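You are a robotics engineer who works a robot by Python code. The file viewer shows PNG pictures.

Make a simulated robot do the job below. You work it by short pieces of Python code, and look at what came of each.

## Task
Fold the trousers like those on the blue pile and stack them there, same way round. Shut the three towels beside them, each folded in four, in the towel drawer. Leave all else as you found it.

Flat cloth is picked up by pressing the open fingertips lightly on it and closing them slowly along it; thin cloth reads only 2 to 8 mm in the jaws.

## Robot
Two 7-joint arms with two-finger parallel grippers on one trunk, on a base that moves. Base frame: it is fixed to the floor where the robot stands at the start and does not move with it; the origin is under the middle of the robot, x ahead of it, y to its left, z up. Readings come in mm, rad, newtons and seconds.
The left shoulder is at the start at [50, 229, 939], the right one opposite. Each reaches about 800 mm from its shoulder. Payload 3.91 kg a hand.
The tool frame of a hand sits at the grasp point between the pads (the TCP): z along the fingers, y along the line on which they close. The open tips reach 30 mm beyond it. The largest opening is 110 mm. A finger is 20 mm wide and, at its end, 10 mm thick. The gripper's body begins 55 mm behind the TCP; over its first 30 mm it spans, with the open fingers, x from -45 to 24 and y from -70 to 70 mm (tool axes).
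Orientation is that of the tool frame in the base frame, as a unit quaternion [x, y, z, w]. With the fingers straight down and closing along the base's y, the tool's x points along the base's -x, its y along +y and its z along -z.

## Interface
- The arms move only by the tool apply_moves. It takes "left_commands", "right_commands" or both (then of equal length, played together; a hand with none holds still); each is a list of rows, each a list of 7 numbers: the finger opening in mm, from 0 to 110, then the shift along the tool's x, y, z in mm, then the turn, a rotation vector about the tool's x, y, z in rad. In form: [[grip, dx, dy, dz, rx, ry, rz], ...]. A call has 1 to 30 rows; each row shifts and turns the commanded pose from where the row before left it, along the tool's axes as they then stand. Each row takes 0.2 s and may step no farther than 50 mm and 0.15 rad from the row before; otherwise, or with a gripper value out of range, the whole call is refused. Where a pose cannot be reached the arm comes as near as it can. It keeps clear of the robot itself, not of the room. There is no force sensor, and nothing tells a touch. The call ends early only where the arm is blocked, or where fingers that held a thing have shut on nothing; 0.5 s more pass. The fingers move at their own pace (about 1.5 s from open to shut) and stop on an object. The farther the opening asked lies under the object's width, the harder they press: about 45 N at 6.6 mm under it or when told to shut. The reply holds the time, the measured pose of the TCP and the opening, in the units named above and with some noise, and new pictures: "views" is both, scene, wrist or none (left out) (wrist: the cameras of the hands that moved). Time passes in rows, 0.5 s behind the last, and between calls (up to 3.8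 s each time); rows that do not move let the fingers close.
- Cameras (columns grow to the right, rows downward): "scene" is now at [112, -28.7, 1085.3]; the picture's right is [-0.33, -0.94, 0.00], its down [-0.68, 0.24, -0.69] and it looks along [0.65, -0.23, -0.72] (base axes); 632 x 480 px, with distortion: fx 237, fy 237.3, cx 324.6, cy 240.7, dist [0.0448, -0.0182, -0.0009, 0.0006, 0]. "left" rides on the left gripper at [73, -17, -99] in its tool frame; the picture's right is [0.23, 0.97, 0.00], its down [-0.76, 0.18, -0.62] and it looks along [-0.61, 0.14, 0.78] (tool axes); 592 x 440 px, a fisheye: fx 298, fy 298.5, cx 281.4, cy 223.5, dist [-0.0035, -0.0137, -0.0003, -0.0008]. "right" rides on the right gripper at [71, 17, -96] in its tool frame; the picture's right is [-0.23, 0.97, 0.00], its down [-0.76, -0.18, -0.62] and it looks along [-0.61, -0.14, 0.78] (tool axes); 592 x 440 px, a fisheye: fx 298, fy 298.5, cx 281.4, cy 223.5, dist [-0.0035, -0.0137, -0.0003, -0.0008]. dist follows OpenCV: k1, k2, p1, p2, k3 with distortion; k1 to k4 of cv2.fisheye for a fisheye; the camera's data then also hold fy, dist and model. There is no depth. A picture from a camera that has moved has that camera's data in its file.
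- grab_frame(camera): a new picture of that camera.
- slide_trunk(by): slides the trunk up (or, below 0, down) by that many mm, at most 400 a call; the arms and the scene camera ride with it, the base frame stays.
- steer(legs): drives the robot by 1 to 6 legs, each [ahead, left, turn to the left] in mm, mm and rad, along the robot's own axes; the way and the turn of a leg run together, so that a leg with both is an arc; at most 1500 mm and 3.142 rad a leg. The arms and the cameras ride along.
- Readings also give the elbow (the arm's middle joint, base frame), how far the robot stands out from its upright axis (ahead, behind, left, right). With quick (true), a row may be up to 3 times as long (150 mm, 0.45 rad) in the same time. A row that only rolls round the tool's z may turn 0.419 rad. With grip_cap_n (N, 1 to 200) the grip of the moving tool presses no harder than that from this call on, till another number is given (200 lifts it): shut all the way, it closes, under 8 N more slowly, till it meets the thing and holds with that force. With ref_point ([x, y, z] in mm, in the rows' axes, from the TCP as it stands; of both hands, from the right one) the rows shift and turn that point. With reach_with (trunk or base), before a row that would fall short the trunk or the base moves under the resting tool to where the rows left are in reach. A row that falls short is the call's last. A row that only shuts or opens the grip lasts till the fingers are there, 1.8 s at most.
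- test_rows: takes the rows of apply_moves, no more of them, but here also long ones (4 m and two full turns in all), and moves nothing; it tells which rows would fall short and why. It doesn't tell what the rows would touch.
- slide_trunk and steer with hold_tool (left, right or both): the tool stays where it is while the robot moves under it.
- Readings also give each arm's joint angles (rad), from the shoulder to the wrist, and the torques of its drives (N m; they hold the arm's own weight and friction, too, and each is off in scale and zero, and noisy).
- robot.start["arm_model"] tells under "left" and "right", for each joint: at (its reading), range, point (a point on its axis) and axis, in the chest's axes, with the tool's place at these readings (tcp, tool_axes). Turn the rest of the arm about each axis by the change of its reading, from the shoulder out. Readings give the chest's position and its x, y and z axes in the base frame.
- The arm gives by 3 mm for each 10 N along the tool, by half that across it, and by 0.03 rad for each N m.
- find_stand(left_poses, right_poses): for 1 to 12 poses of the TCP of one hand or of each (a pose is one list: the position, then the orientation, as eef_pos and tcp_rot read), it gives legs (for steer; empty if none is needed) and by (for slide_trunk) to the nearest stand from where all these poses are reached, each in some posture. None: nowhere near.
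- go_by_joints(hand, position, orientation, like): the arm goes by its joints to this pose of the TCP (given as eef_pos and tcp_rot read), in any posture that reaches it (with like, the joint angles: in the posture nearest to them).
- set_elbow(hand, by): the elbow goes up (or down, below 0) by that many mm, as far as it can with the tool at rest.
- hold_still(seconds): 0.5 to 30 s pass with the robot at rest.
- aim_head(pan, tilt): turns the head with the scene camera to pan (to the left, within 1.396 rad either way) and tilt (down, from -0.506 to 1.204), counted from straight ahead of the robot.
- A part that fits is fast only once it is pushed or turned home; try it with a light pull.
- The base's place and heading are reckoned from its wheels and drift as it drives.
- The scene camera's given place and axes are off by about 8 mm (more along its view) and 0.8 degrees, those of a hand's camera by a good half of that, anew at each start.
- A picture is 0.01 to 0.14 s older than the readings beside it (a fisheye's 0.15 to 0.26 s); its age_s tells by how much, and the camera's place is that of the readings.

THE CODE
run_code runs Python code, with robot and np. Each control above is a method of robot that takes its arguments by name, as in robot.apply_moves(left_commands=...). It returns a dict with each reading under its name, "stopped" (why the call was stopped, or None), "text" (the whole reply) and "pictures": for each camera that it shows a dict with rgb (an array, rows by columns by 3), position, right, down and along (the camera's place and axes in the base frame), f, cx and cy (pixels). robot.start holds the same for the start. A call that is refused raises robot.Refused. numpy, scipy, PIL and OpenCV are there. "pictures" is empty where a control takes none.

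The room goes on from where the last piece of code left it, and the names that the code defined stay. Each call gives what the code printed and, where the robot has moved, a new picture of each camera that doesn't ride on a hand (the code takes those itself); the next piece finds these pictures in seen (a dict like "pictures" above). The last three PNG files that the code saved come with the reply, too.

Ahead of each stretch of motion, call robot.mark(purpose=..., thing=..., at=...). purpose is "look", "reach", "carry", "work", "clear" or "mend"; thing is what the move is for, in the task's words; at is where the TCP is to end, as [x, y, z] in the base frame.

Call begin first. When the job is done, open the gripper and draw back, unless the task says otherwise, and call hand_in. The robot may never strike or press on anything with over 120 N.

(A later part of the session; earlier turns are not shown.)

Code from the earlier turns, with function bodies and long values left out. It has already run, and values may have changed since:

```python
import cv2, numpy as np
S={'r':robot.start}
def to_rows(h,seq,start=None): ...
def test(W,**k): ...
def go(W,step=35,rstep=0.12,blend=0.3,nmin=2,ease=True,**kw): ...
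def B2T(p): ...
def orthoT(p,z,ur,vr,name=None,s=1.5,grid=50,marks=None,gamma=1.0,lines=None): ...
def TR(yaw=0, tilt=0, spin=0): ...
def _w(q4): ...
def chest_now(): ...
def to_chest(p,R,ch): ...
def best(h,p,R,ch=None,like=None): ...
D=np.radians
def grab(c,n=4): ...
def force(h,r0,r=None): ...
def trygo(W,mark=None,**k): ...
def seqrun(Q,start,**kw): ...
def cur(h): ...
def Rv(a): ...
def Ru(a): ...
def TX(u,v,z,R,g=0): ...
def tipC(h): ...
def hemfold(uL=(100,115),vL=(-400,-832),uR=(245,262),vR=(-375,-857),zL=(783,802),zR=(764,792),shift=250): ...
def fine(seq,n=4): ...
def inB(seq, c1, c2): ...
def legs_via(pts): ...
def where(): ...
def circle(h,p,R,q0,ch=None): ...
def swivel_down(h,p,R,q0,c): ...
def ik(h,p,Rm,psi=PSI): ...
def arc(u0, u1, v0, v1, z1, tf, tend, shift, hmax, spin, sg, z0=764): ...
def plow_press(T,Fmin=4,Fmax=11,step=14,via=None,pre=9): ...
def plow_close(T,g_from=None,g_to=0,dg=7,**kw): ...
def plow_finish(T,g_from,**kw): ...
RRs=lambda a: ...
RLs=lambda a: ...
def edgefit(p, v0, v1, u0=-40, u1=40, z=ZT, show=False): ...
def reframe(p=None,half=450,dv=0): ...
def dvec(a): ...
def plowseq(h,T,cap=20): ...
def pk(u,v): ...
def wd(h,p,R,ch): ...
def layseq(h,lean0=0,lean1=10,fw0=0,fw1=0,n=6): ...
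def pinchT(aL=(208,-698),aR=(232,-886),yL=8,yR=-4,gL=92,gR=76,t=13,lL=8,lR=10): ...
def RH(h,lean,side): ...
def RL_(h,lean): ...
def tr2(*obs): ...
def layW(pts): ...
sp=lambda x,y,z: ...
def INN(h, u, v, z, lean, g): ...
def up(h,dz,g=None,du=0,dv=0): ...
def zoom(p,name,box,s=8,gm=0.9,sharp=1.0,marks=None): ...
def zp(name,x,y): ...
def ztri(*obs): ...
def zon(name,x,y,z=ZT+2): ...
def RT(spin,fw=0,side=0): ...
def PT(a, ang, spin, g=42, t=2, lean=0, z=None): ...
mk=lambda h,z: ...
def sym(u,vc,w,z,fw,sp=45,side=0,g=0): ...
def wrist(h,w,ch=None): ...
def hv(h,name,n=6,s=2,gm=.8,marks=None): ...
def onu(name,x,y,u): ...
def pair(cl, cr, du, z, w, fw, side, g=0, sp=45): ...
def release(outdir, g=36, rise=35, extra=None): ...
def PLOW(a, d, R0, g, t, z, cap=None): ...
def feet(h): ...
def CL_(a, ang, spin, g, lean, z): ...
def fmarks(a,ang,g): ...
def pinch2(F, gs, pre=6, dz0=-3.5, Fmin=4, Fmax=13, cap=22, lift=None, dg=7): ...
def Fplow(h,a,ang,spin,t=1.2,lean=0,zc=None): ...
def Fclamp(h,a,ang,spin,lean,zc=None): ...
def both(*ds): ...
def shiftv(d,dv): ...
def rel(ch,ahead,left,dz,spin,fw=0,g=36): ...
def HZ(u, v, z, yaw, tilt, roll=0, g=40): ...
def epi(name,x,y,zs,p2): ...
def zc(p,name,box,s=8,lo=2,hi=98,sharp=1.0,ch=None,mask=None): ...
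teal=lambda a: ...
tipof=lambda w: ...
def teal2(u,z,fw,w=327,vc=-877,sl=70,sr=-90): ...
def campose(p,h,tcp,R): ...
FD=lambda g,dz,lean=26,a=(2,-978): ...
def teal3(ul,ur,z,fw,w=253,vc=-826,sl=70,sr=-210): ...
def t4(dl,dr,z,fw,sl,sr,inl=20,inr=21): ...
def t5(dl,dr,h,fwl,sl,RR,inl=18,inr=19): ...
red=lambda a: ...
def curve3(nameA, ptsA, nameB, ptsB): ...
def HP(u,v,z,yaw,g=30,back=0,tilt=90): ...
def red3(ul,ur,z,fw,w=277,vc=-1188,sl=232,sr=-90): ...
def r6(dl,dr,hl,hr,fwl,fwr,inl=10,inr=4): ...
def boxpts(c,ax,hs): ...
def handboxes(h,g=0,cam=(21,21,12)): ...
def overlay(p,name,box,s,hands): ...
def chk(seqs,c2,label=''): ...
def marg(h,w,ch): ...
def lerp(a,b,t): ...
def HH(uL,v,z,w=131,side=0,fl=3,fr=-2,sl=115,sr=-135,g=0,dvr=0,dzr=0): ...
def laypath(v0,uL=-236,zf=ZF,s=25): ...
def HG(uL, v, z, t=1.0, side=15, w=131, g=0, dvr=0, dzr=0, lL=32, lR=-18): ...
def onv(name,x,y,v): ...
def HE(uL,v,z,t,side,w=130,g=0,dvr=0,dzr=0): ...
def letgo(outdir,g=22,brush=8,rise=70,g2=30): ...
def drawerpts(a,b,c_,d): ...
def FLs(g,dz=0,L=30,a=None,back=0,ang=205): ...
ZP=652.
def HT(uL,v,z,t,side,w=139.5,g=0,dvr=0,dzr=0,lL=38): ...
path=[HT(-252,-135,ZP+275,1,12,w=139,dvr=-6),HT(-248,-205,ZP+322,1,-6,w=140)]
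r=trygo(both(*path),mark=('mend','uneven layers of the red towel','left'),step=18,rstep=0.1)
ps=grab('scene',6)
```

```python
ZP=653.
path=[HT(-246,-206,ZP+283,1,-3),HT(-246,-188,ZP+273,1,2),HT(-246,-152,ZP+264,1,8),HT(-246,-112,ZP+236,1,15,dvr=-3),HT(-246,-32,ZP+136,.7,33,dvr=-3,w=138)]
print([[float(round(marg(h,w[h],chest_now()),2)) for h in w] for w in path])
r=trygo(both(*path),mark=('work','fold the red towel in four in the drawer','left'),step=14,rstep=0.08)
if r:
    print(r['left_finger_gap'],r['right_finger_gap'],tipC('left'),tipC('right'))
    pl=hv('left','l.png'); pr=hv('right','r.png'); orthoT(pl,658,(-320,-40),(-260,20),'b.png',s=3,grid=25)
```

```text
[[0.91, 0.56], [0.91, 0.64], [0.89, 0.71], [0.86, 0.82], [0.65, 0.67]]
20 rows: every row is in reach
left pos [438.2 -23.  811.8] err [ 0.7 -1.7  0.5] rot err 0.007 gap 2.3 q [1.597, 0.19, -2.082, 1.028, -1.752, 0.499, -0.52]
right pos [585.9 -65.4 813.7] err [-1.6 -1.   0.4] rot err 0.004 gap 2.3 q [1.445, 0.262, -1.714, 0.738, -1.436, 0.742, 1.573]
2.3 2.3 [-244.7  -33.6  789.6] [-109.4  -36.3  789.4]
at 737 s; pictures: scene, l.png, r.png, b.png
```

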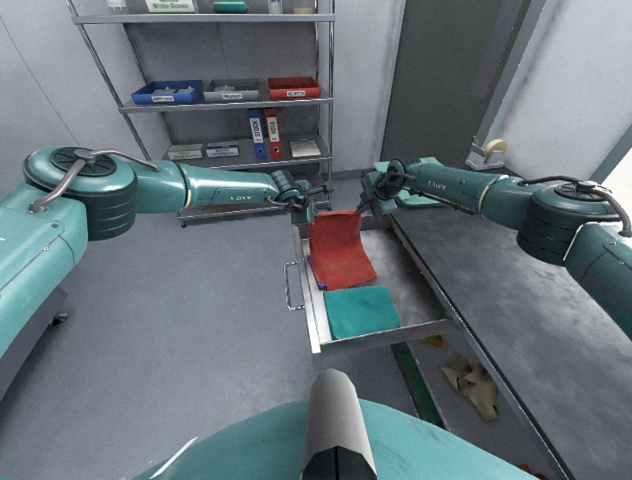

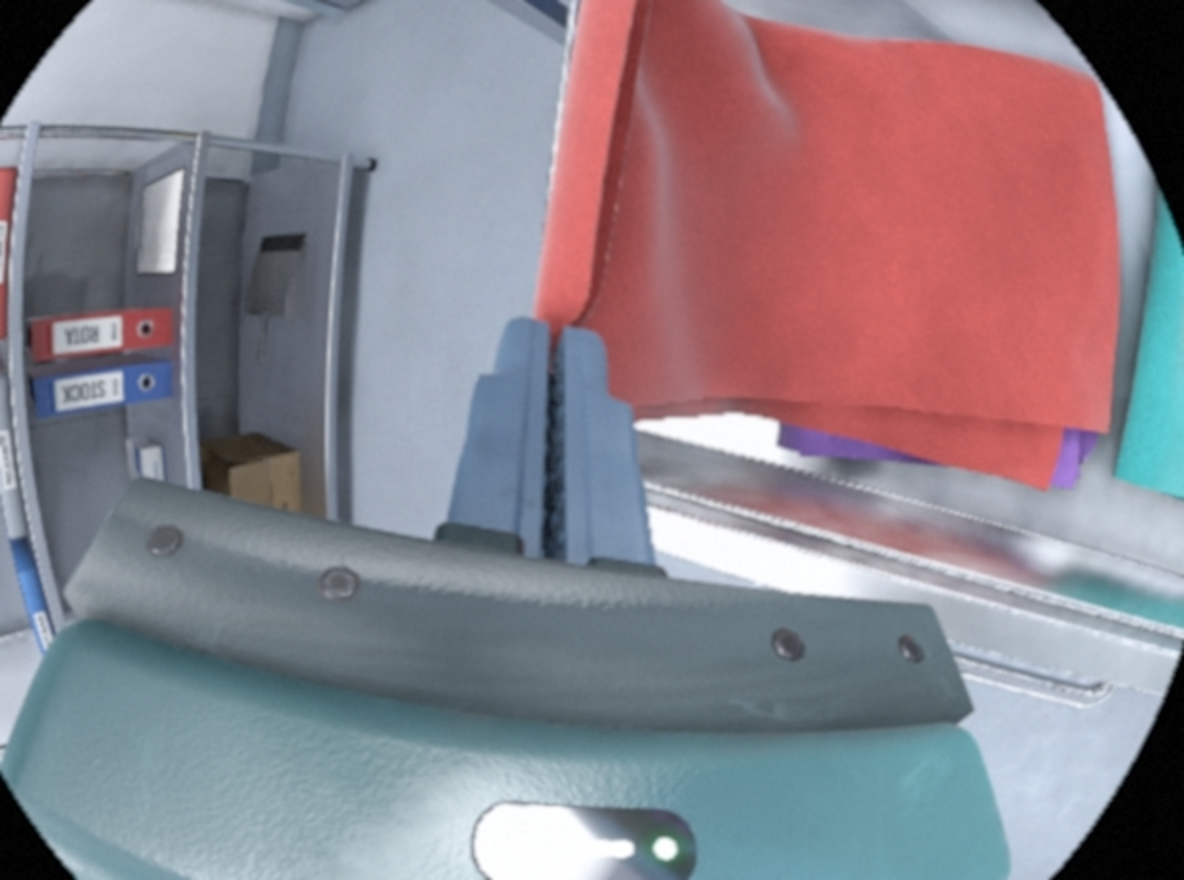

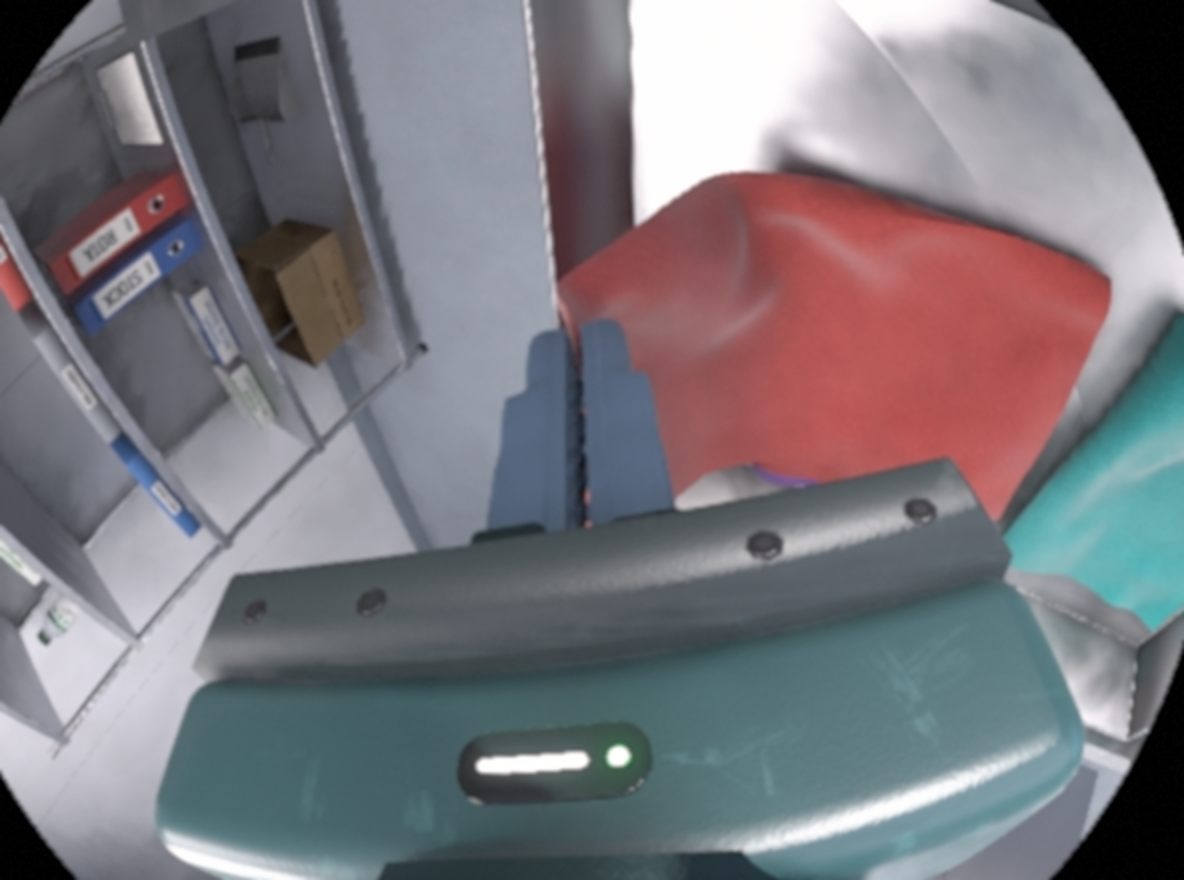

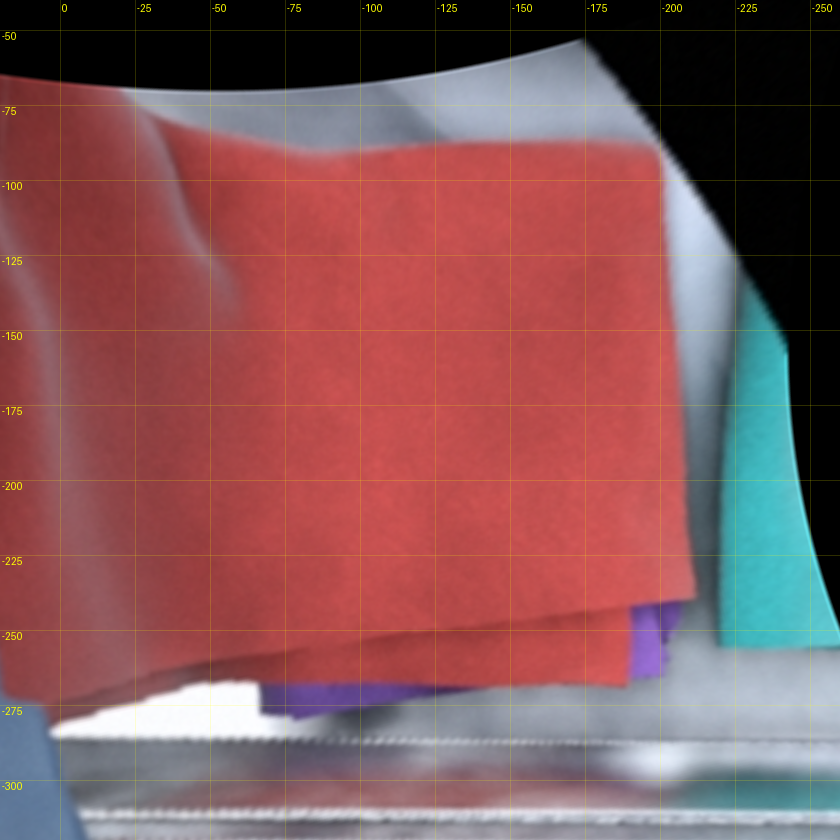

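```python
ZP=656.; v0=-200
def HT(uL,v,z,t,side,w=138,g=0,dvr=0,dzr=0,lL=38):
    return HH(uL,v,z,w=w,side=side,fl=4+t*(lL-4),fr=0-t*20,sl=120+t*52,sr=-135-t*38,g=g,dvr=dvr,dzr=dzr)
path=[HT(-246,v0+140,ZP+119,.55,27,dvr=0),HT(-246,v0+100,ZP+85,.35,17,dvr=3),HT(-246,v0+60,ZP+50,.15,7,dvr=5),HT(-246,v0+30,ZP+28,.03,2,dvr=6),HT(-246,v0+12,ZP+20,0,0,dvr=6)]
print([[float(round(marg(h,w[h],chest_now()),2)) for h in w] for w in path])
r=trygo(both(*path),mark=('work','fold the red towel in four in the drawer','left'),step=16,rstep=0.1)
if r:
    print(r['left_finger_gap'],r['right_finger_gap'],tipC('left'),tipC('right'))
    pl=hv('left','l.png'); pr=hv('right','r.png'); ps=grab('scene',6); zoom(ps,'s.png',(280,200,420,330),7)
```

```text
[[0.63, 0.69], [0.58, 0.66], [0.48, 0.61], [0.43, 0.62], [0.44, 0.66]]
13 rows: every row is in reach
left pos [ 411.5 -160.4  706.6] err [ 0.7 -1.7  0.7] rot err 0.003 gap 2.3 q [1.424, 0.0, -2.004, 0.867, -1.356, 1.087, -1.576]
right pos [ 546.3 -189.8  706.8] err [-1.4 -0.8  0.8] rot err 0.005 gap 2.3 q [1.389, 0.229, -1.887, 0.853, -1.464, 1.189, 1.213]
2.3 2.3 [-244.8 -189.5  676.7] [-109.2 -183.2  676.8]
at 740 s; pictures: scene, l.png, r.png, s.png
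```

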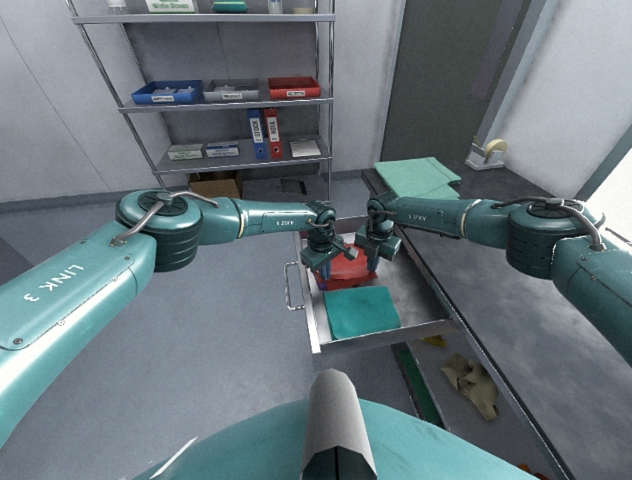

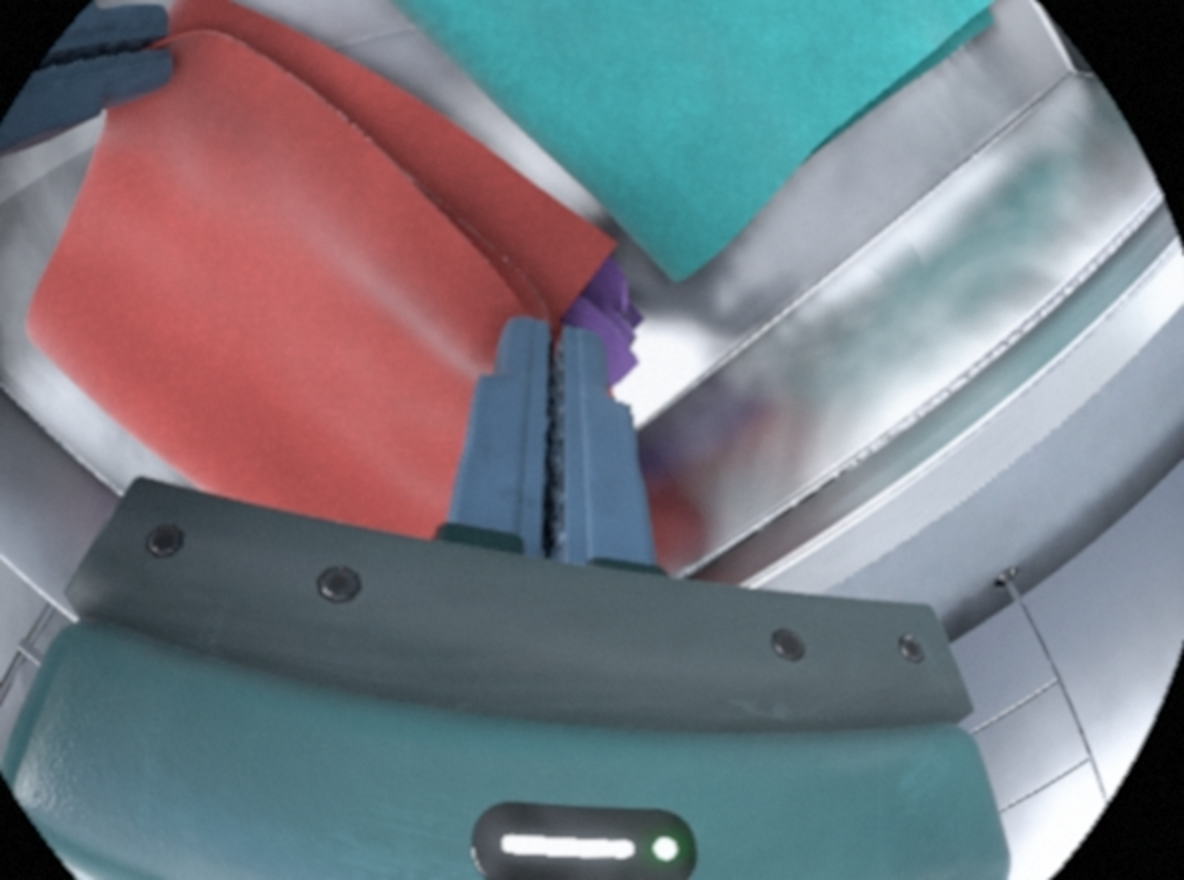

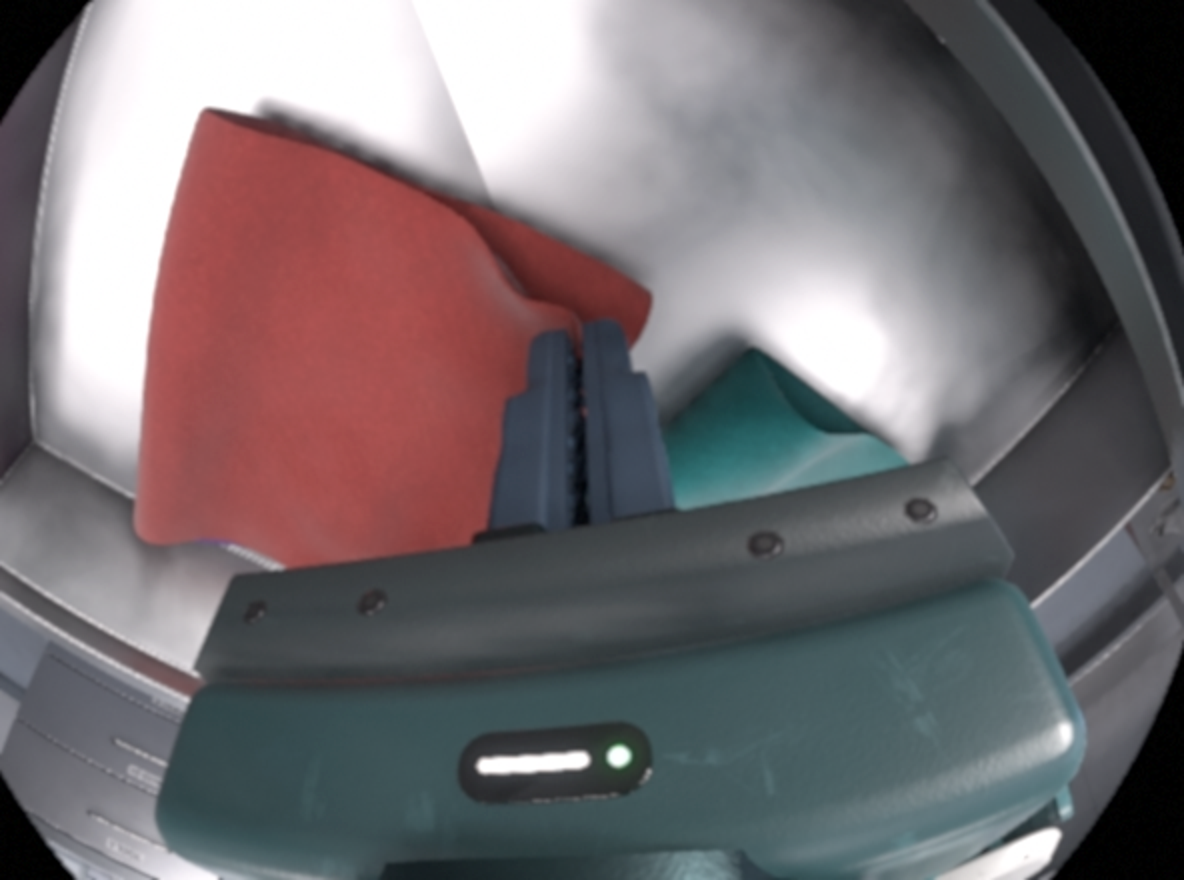

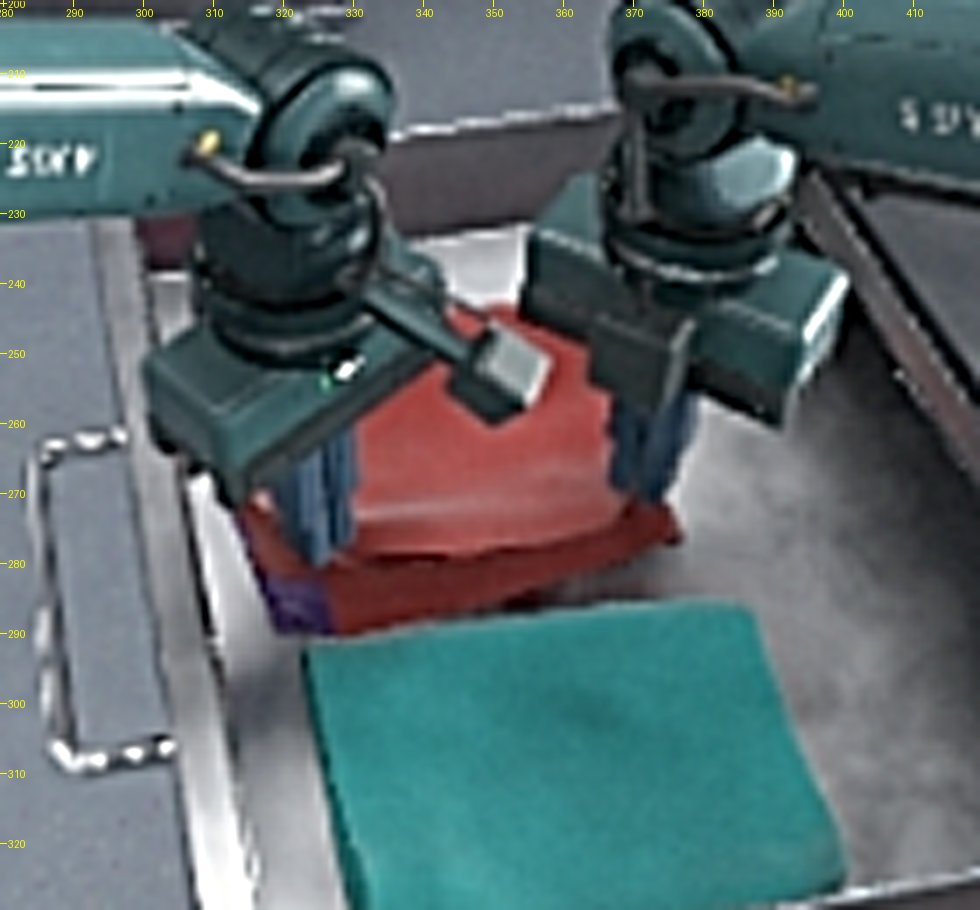

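```python
print('fold R',ztri(('l.png',27,322),('r.png',204,110)),'fold L',zon('r.png',138,535,668))
print('bottom corner R',ztri(('s.png',683,541),('r.png',653,295)))
print('near corner',ztri(('s.png',335,634),('l.png',617,243)))
print('top end edge',[zon('l.png',x,y,672) for x,y in ((540,295),(480,235),(400,163),(300,78),(220,32))])
print('bottom end edge',[zon('l.png',x,y,658) for x,y in ((560,203),(480,143),(380,75),(280,22))])
```

```text
fold R (array([-92.5, -67.8, 672.3]), [[-0.8, 4.6], [6.3, -1.8]]) fold L [-280.2  -63.9  668. ]
bottom corner R (array([ -90.2, -198. ,  653.1]), [[-0.3, -0.1], [1.3, -0.6]])
near corner (array([-242.4, -216.7,  650.8]), [[1.0, 0.6], [1.0, 6.0]])
top end edge [array([-231.1, -199.9,  672. ]), array([-210.5, -201.3,  672. ]), array([-184.5, -202.2,  672. ]), array([-150.6, -203.2,  672. ]), array([-122.5, -200.5,  672. ])]
bottom end edge [array([-220.2, -217.3,  658. ]), array([-194.9, -215.1,  658. ]), array([-163.1, -212.4,  658. ]), array([-129.5, -207.8,  658. ])]
at 740 s; pictures: none, as the robot has not moved
```

```python
r=trygo(both(HT(-244,-192,ZP+13,0,0,dvr=7,w=139)),mark=('work','fold the red towel in four in the drawer','left'),step=8)
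print(tipC('left'),tipC('right'))
Q=letgo({'left':210,'right':-45},g=20,brush=6,rise=80)
print(robot.test_rows(**{h+'_commands':to_rows(h,q) for h,q in Q.items()})['text'])
robot.mark(purpose='clear',thing='red towel',at=[float(x) for x in Q['left'][-1][0]])
r=seqrun(Q,{h:cur(h) for h in Q})
print(tipC('left'),tipC('right'),r['left_finger_gap'],r['right_finger_gap'])
pl=hv('left','l.png'); pr=hv('right','r.png'); ps=grab('scene',6); zoom(ps,'s.png',(280,200,430,350),7)
```

```text
3 rows: every row is in reach
left pos [ 412.5 -165.   699.5] err [ 0.8 -1.9  0.6] rot err 0.003 gap 2.3 q [1.414, -0.005, -2.009, 0.867, -1.363, 1.073, -1.566]
right pos [ 548.6 -193.8  700. ] err [-1.2 -1.1  1. ] rot err 0.003 gap 2.3 q [1.379, 0.239, -1.892, 0.862, -1.471, 1.175, 1.213]
[-242.7 -193.7  669.6] [-105.9 -186.4  670. ]
every row is in reach
[-253.1 -199.4  749.8] [ -97.8 -195.   749.8] 30.0 30.4
at 743 s; pictures: scene, l.png, r.png, s.png
```

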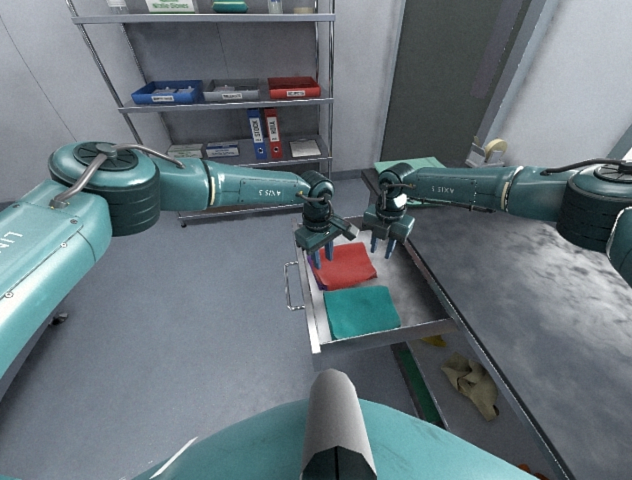

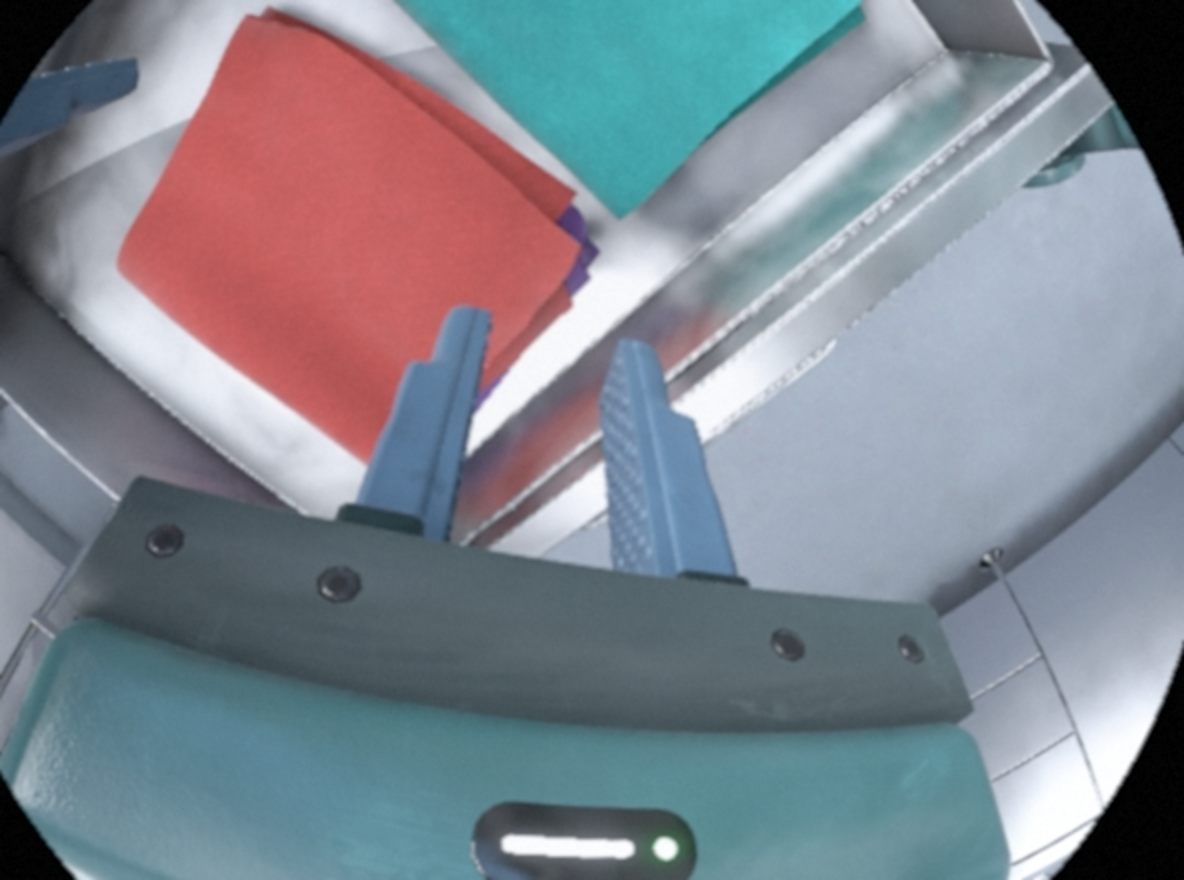

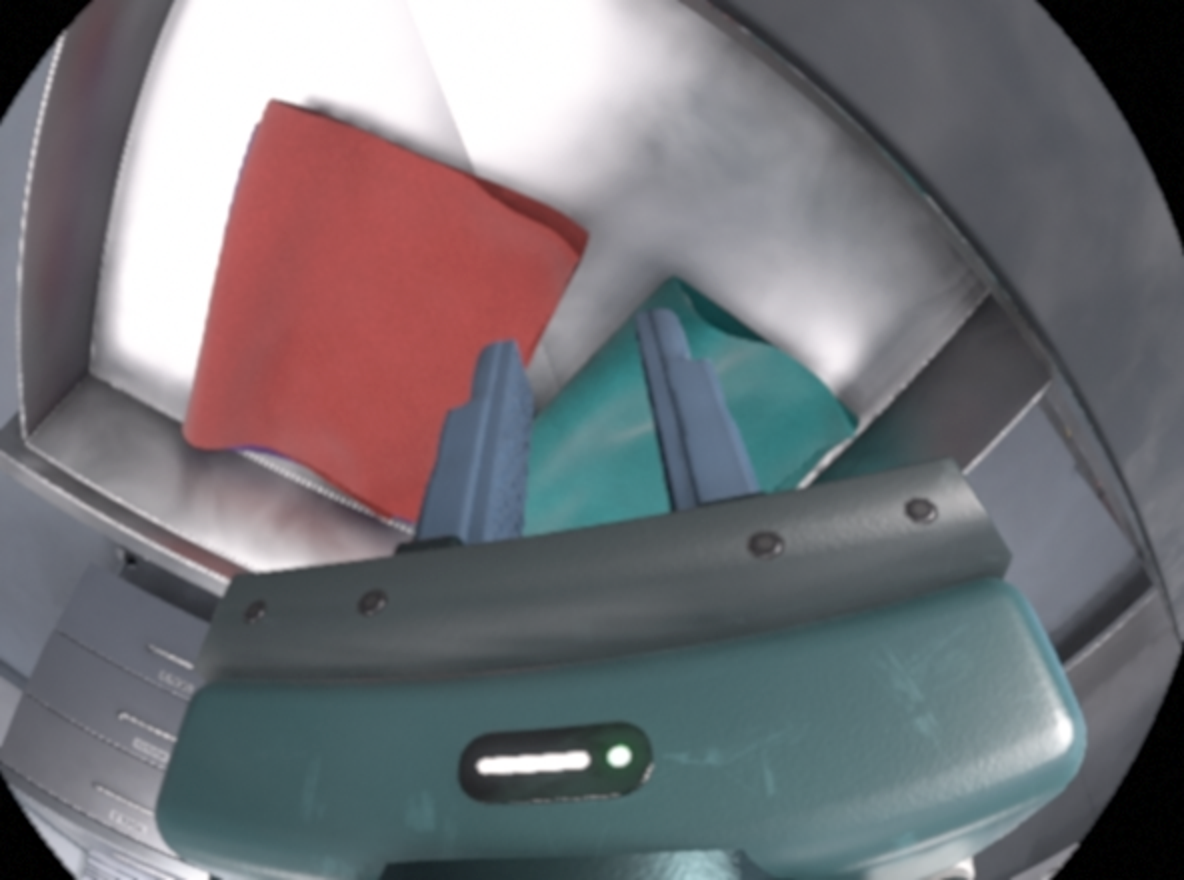

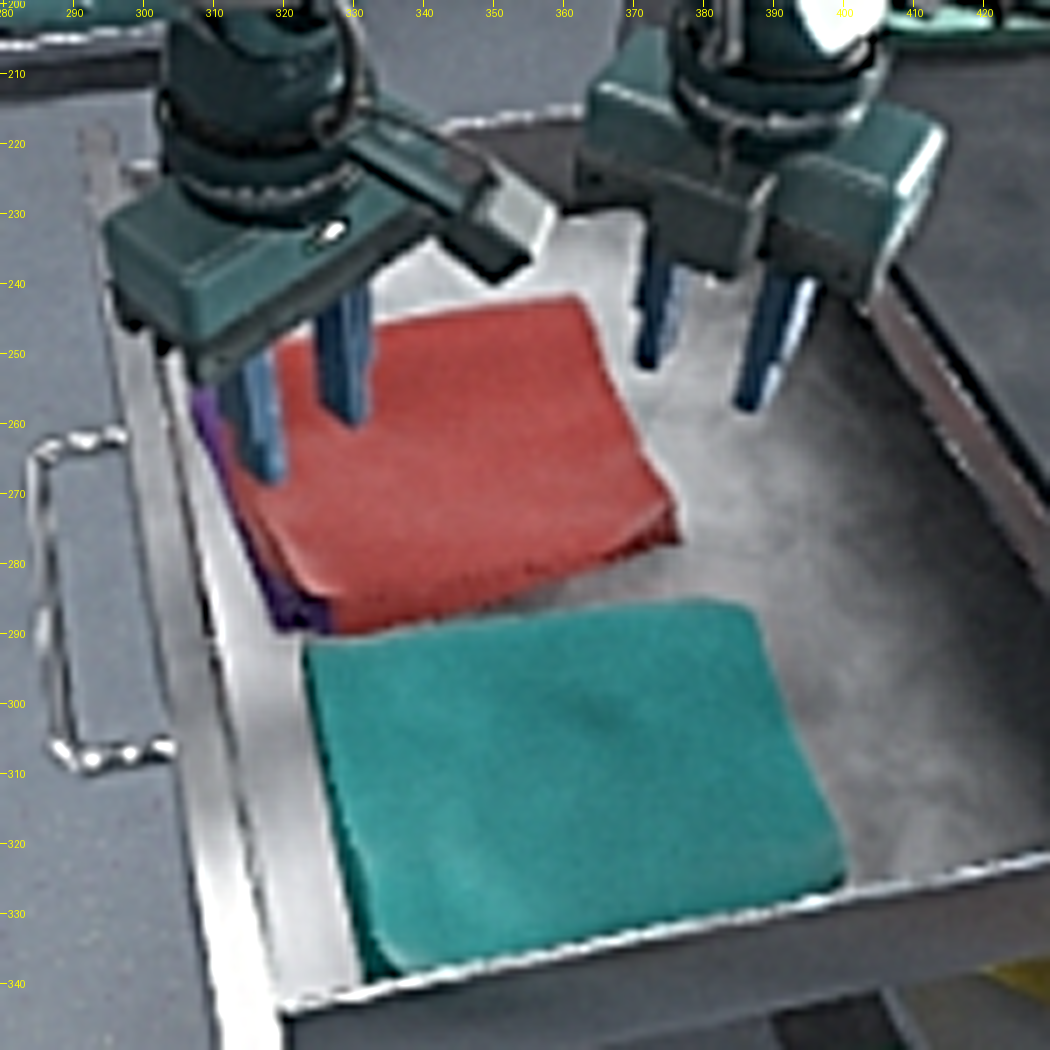

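```python
print('red',[zon('l.png',x,y,664) for x,y in ((245,17),(580,248),(573,305),(119,265))],zon('l.png',578,192,654),ztri(('l.png',119,265),('r.png',270,100),('s.png',578,297)))
print('bar',zon('s.png',62,750,660.5),zon('s.png',38,462,660.5))
def RH(b): return Rv(45)*Ru(b)*TR(0,0,D(270))
c1=chest_now()
for b in (0,15,25):
    R_=RH(b); z_=B2T(R_.apply([0,0,1.]))-B2T(np.zeros(3)); y_=B2T(R_.apply([0,1.,0]))-B2T(np.zeros(3))
    print(b,z_.round(2),y_.round(2),[round(float(marg('left',TX(u,-225,651,R_),c1)),2) for u in (-400,-350,-200,-100,-28)])
```

```text
red [array([ -88.5, -194.3,  664. ]), array([-252.8, -207. ,  664. ]), array([-267.1, -188.5,  664. ]), array([-89. , -61.2, 664. ])] [-238.3 -220.4  654. ] (array([-94.1, -64.8, 672.6]), [[-1.0, 3.4], [2.5, -0.2], [0.2, 0.4]])
bar [-358.3 -252.3  660.5] [-356.5 -105.4  660.5]
0 [ 0.71  0.   -0.71] [0.71 0.   0.71] [1.22, 1.12, 0.72, 0.37, -9.0]
15 [ 0.68  0.26 -0.68] [0.71 0.   0.71] [1.16, 0.97, 0.64, 0.46, -5.0]
25 [ 0.64  0.42 -0.64] [0.71 0.   0.71] [0.65, 0.49, 0.17, 0.12, -5.0]
at 743 s; pictures: none, as the robot has not moved
```

```python
Rh=RH(14); axh=B2T(Rh.apply([0,0,1.]))-B2T(np.zeros(3))
bar=np.array([-358.,-224,660.5]); tp=bar+axh*13
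Wl=[TX(-330,-225,815,RT(185,15,0),32),TX(*(tp-axh*85+[0,0,15]),RH(10),34),TX(*(tp-axh*45),Rh,34)]
park=TX(110,-520,900,RT(-125,0,0),36)
Wr=[up('right',75,32,du=25,dv=-30),lerp(up('right',110,34,du=60,dv=-90),park,.6),park]
print(marg('right',park,c1))
test({'left':Wl,'right':Wr})
test({'left':Wl+[TX(*tp,Rh,34),TX(*(tp+[160,0,0]),Rh,0),TX(*(tp+[326,0,0]),Rh,0)],'right':Wr+[park]*3})
print(best('left',*TX(*(tp+[326,0,0]),Rh)[:2]))
o=ik('left',*to_chest(*TX(*(tp+[326,0,0]),Rh)[:2],c1)); q,m,el,d=o; i=np.argmax(m); print(d,m[i],q[i].round(2),el[i].round())
```

```text
0.6104058356612931
28 rows: every row is in reach
38 rows: every row is in reach
d 600 | 
599.6267970565765 0.10021903240985491 [ 1.01 -0.3  -1.55  0.52 -1.77  0.41  1.02] [ 296.  118. -153.]
at 743 s; pictures: scene
```

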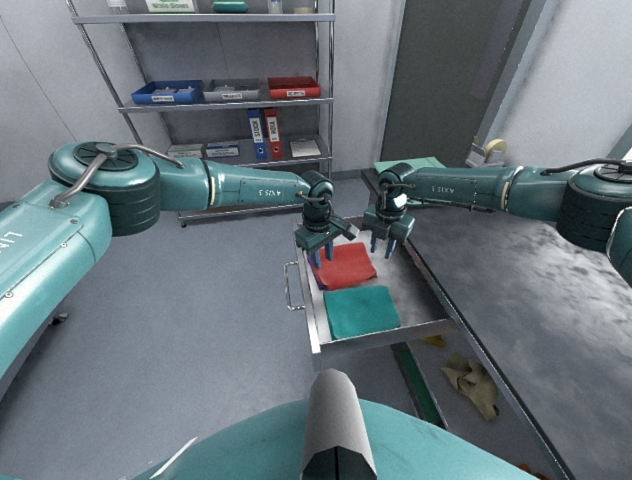

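```python
r=trygo({'left':Wl,'right':Wr},mark=('reach','towel drawer handle','left'),step=40,rstep=0.14)
pl=hv('left','l.png',marks=[tuple(bar),(-358,-252,660.5),(-358,-180,660.5)]); ps=grab('scene',6); zoom(ps,'s.png',(250,200,430,360),6)
```

```text
24 rows: every row is in reach
left pos [ 251.  -170.3  702.9] err [ 0.7 -1.7 -0.1] rot err 0.001 gap 33.1 q [1.546, 0.763, -2.363, 1.744, -1.07, -0.045, 0.66]
right pos [ 670.4 -573.2  930.5] err [-0.7 -1.4  0.5] rot err 0.008 gap 36.3 q [2.0, 1.709, -1.777, 2.196, -1.485, 1.777, 0.913]
at 748 s; pictures: scene, l.png, s.png
```

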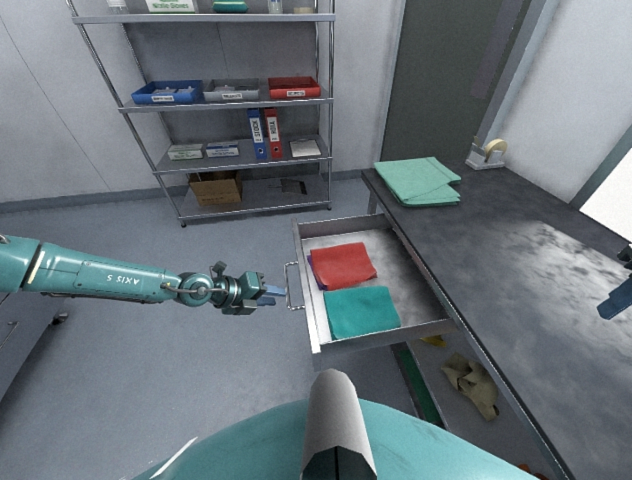

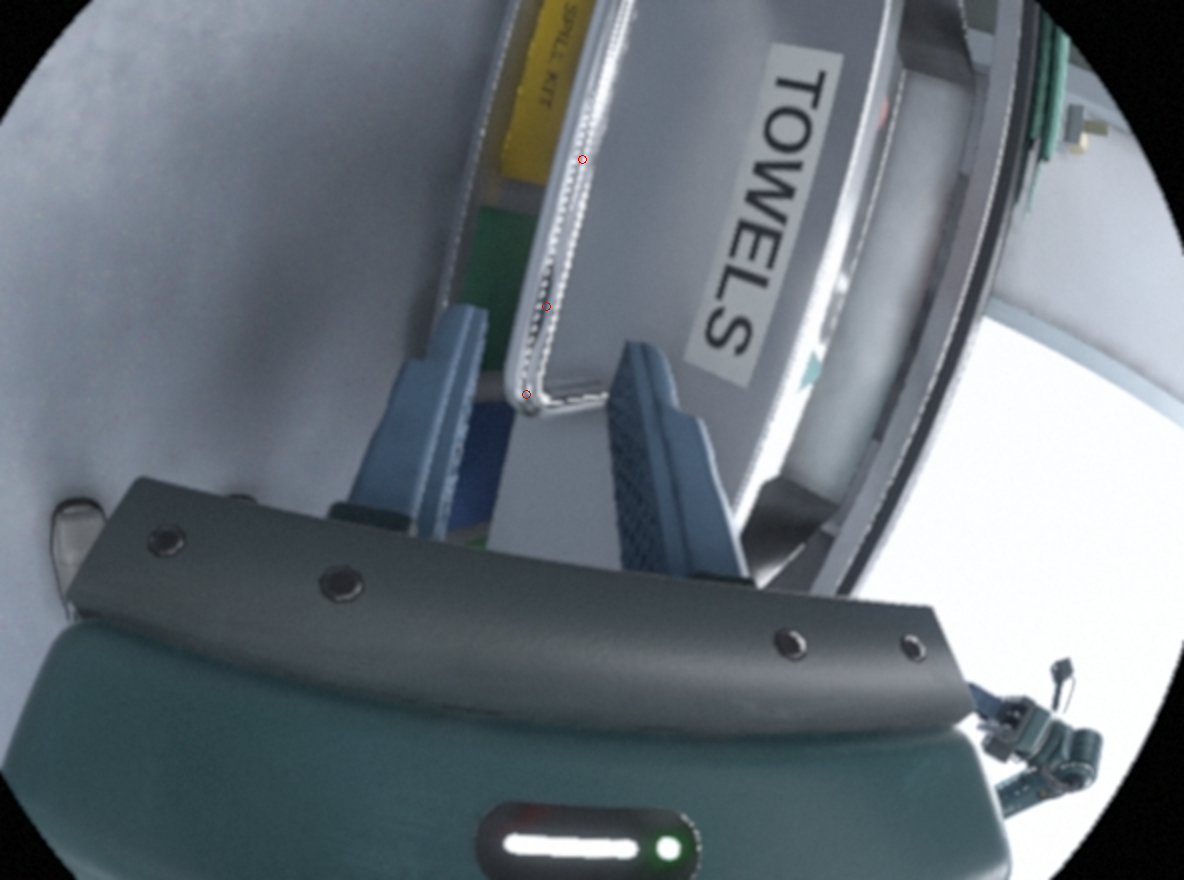

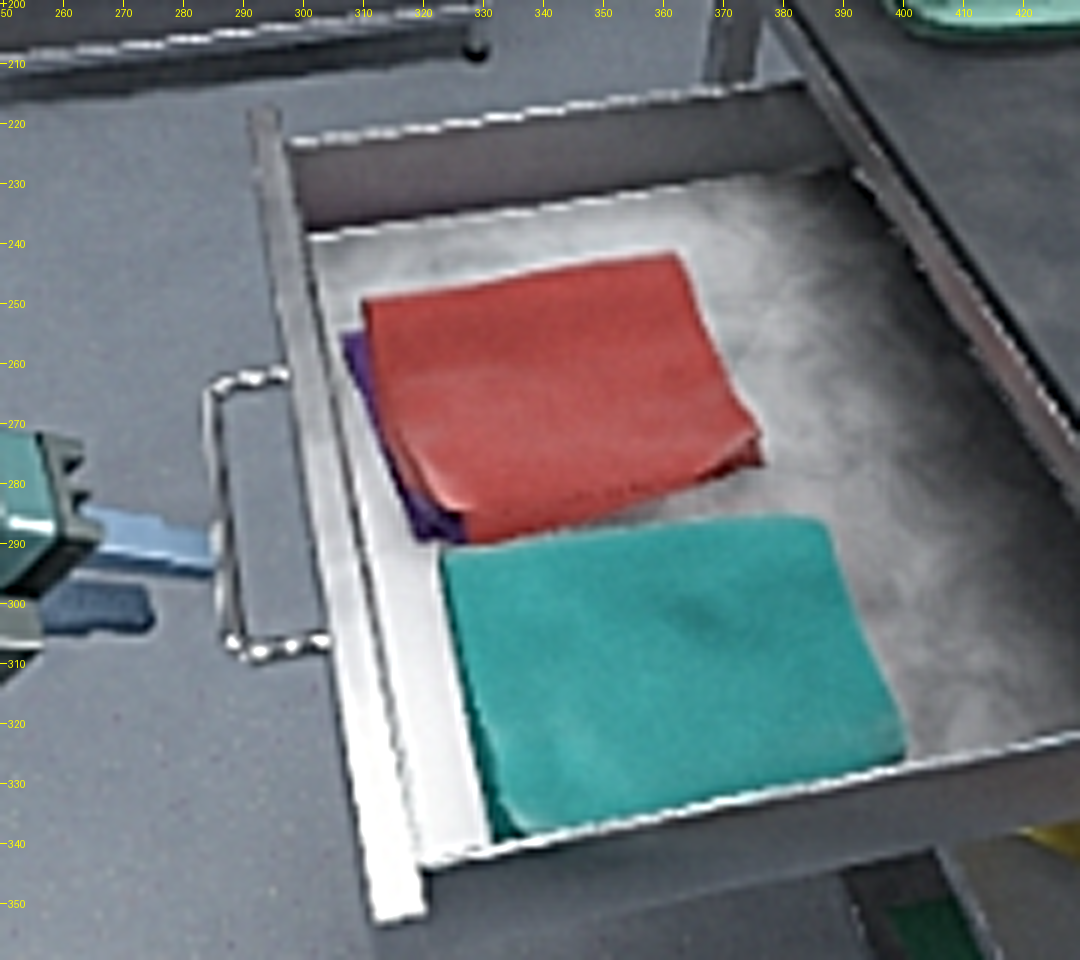

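```python
test({'left':[TX(*tp,Rh,34),TX(*(tp+[160,0,0]),Rh,0),TX(*(tp+[326,0,0]),Rh,0)]})
r=trygo({'left':[TX(*tp,Rh,34)]},mark=('reach','towel drawer handle'),step=20)
rA=S['r']
robot.mark(purpose='work',thing='shut the towel drawer',at=[float(x) for x in TX(*(tp+[320,0,0]),Rh)[0]])
r=seqrun({'left':[TX(*tp,Rh,0)]},{'left':cur('left')},grip_cap_n=30)
print(r['left_finger_gap'],force('left',rA),tipC('left')); t0=tipC('left')
if 8<r['left_finger_gap']<16:
    r=go({'left':[TX(*(tp+[305,0,0]),Rh,0)]},step=20)
    print(tipC('left'),tipC('left')-t0,r['left_joint torques'])
pl=hv('left','l.png'); ps=grab('scene',6); zoom(ps,'s.png',(330,180,510,380),5)
```

```text
12 rows: every row is in reach
4 rows: every row is in reach
left pos [ 283.3 -167.4  672.8] err [ 0.3 -1.3  0.6] rot err 0.003 gap 33.1 q [1.424, 0.654, -2.285, 1.6, -1.065, -0.045, 0.661]
11.7 [-2.3  1.3 -2.8] [-349.  -222.3  650.5]
left pos [ 578.  -249.   671.2] err [ 0.4 -4.2 -1. ] rot err 0.014 gap 11.7 q [1.33, -0.321, -2.443, 0.726, -0.518, 0.096, 0.738]
[ -42.7 -225.2  650.4] [ 3.063e+02 -2.900e+00 -1.000e-01] [21.39, -1.6, 5.52, -5.44, 0.3, -2.3, 0.13]
at 755 s; pictures: scene, l.png, s.png
```

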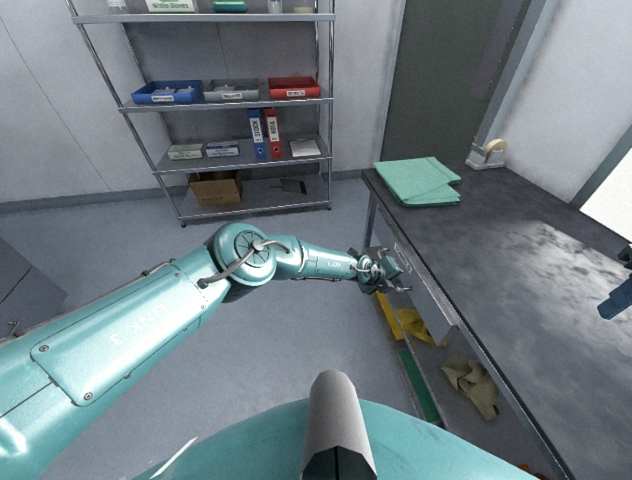

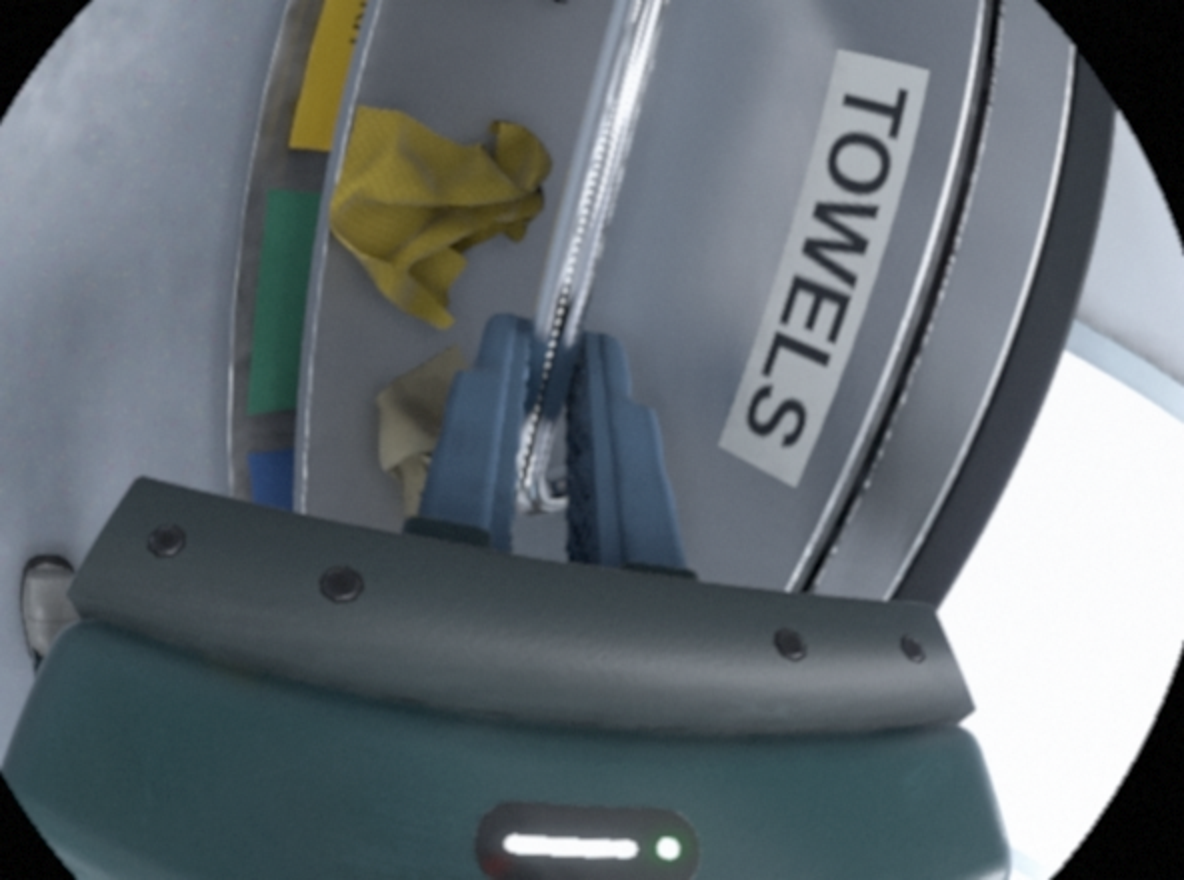

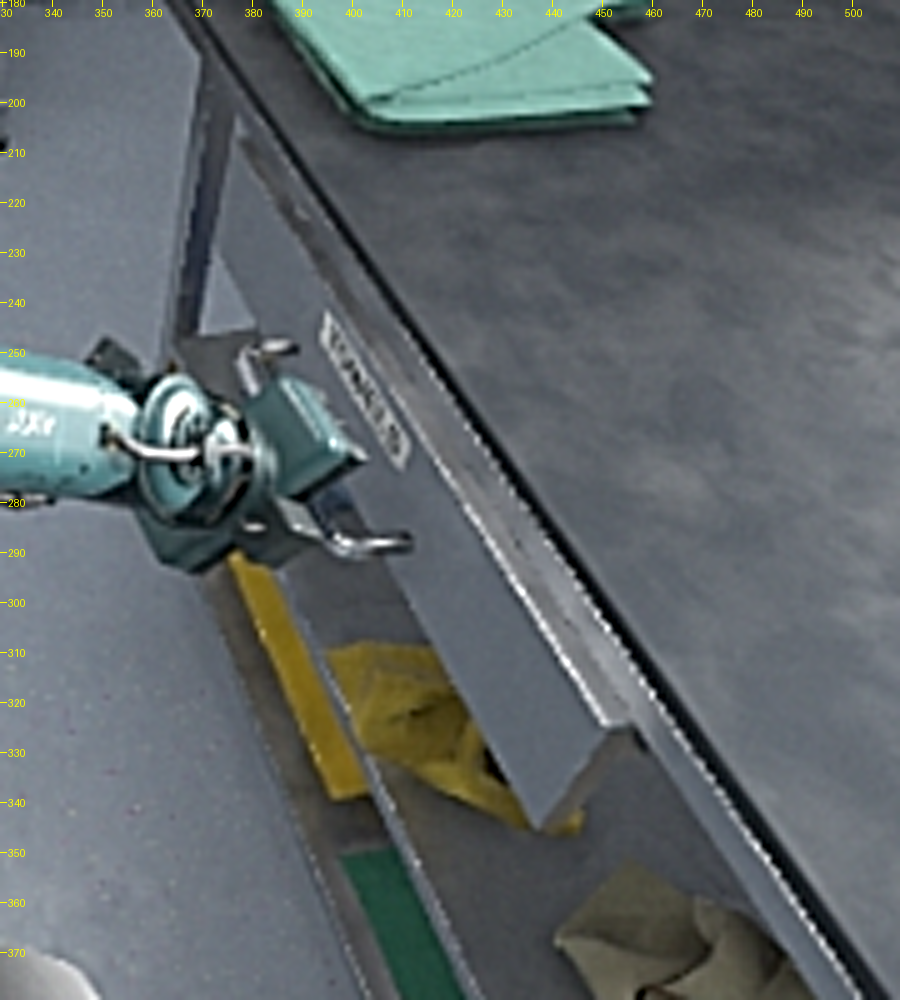

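```python
rB=S['r']
for d in (318,323):
    r=go({'left':[TX(*(tp+[d,-2.5,0]),Rh,0)]},step=10,nmin=1,ease=False,verbose=False)
    t=tipC('left'); print(d,t,'moved %.1f'%(t[0]-t0[0]),'lag %.1f'%(tp[0]+d-t[0]),force('left',rB),r['left_finger_gap'])
pl=hv('left','l.png'); ps=grab('scene',6); zoom(ps,'s.png',(330,180,510,380),5)
```

```text
318 [ -30.5 -225.4  650.7] moved 318.5 lag -0.6 [1.8 2.7 1.2] 11.7
323 [ -29.9 -225.2  650.3] moved 319.1 lag 3.8 [-3.5 11.4  3. ] 11.7
at 756 s; pictures: scene, l.png, s.png
```

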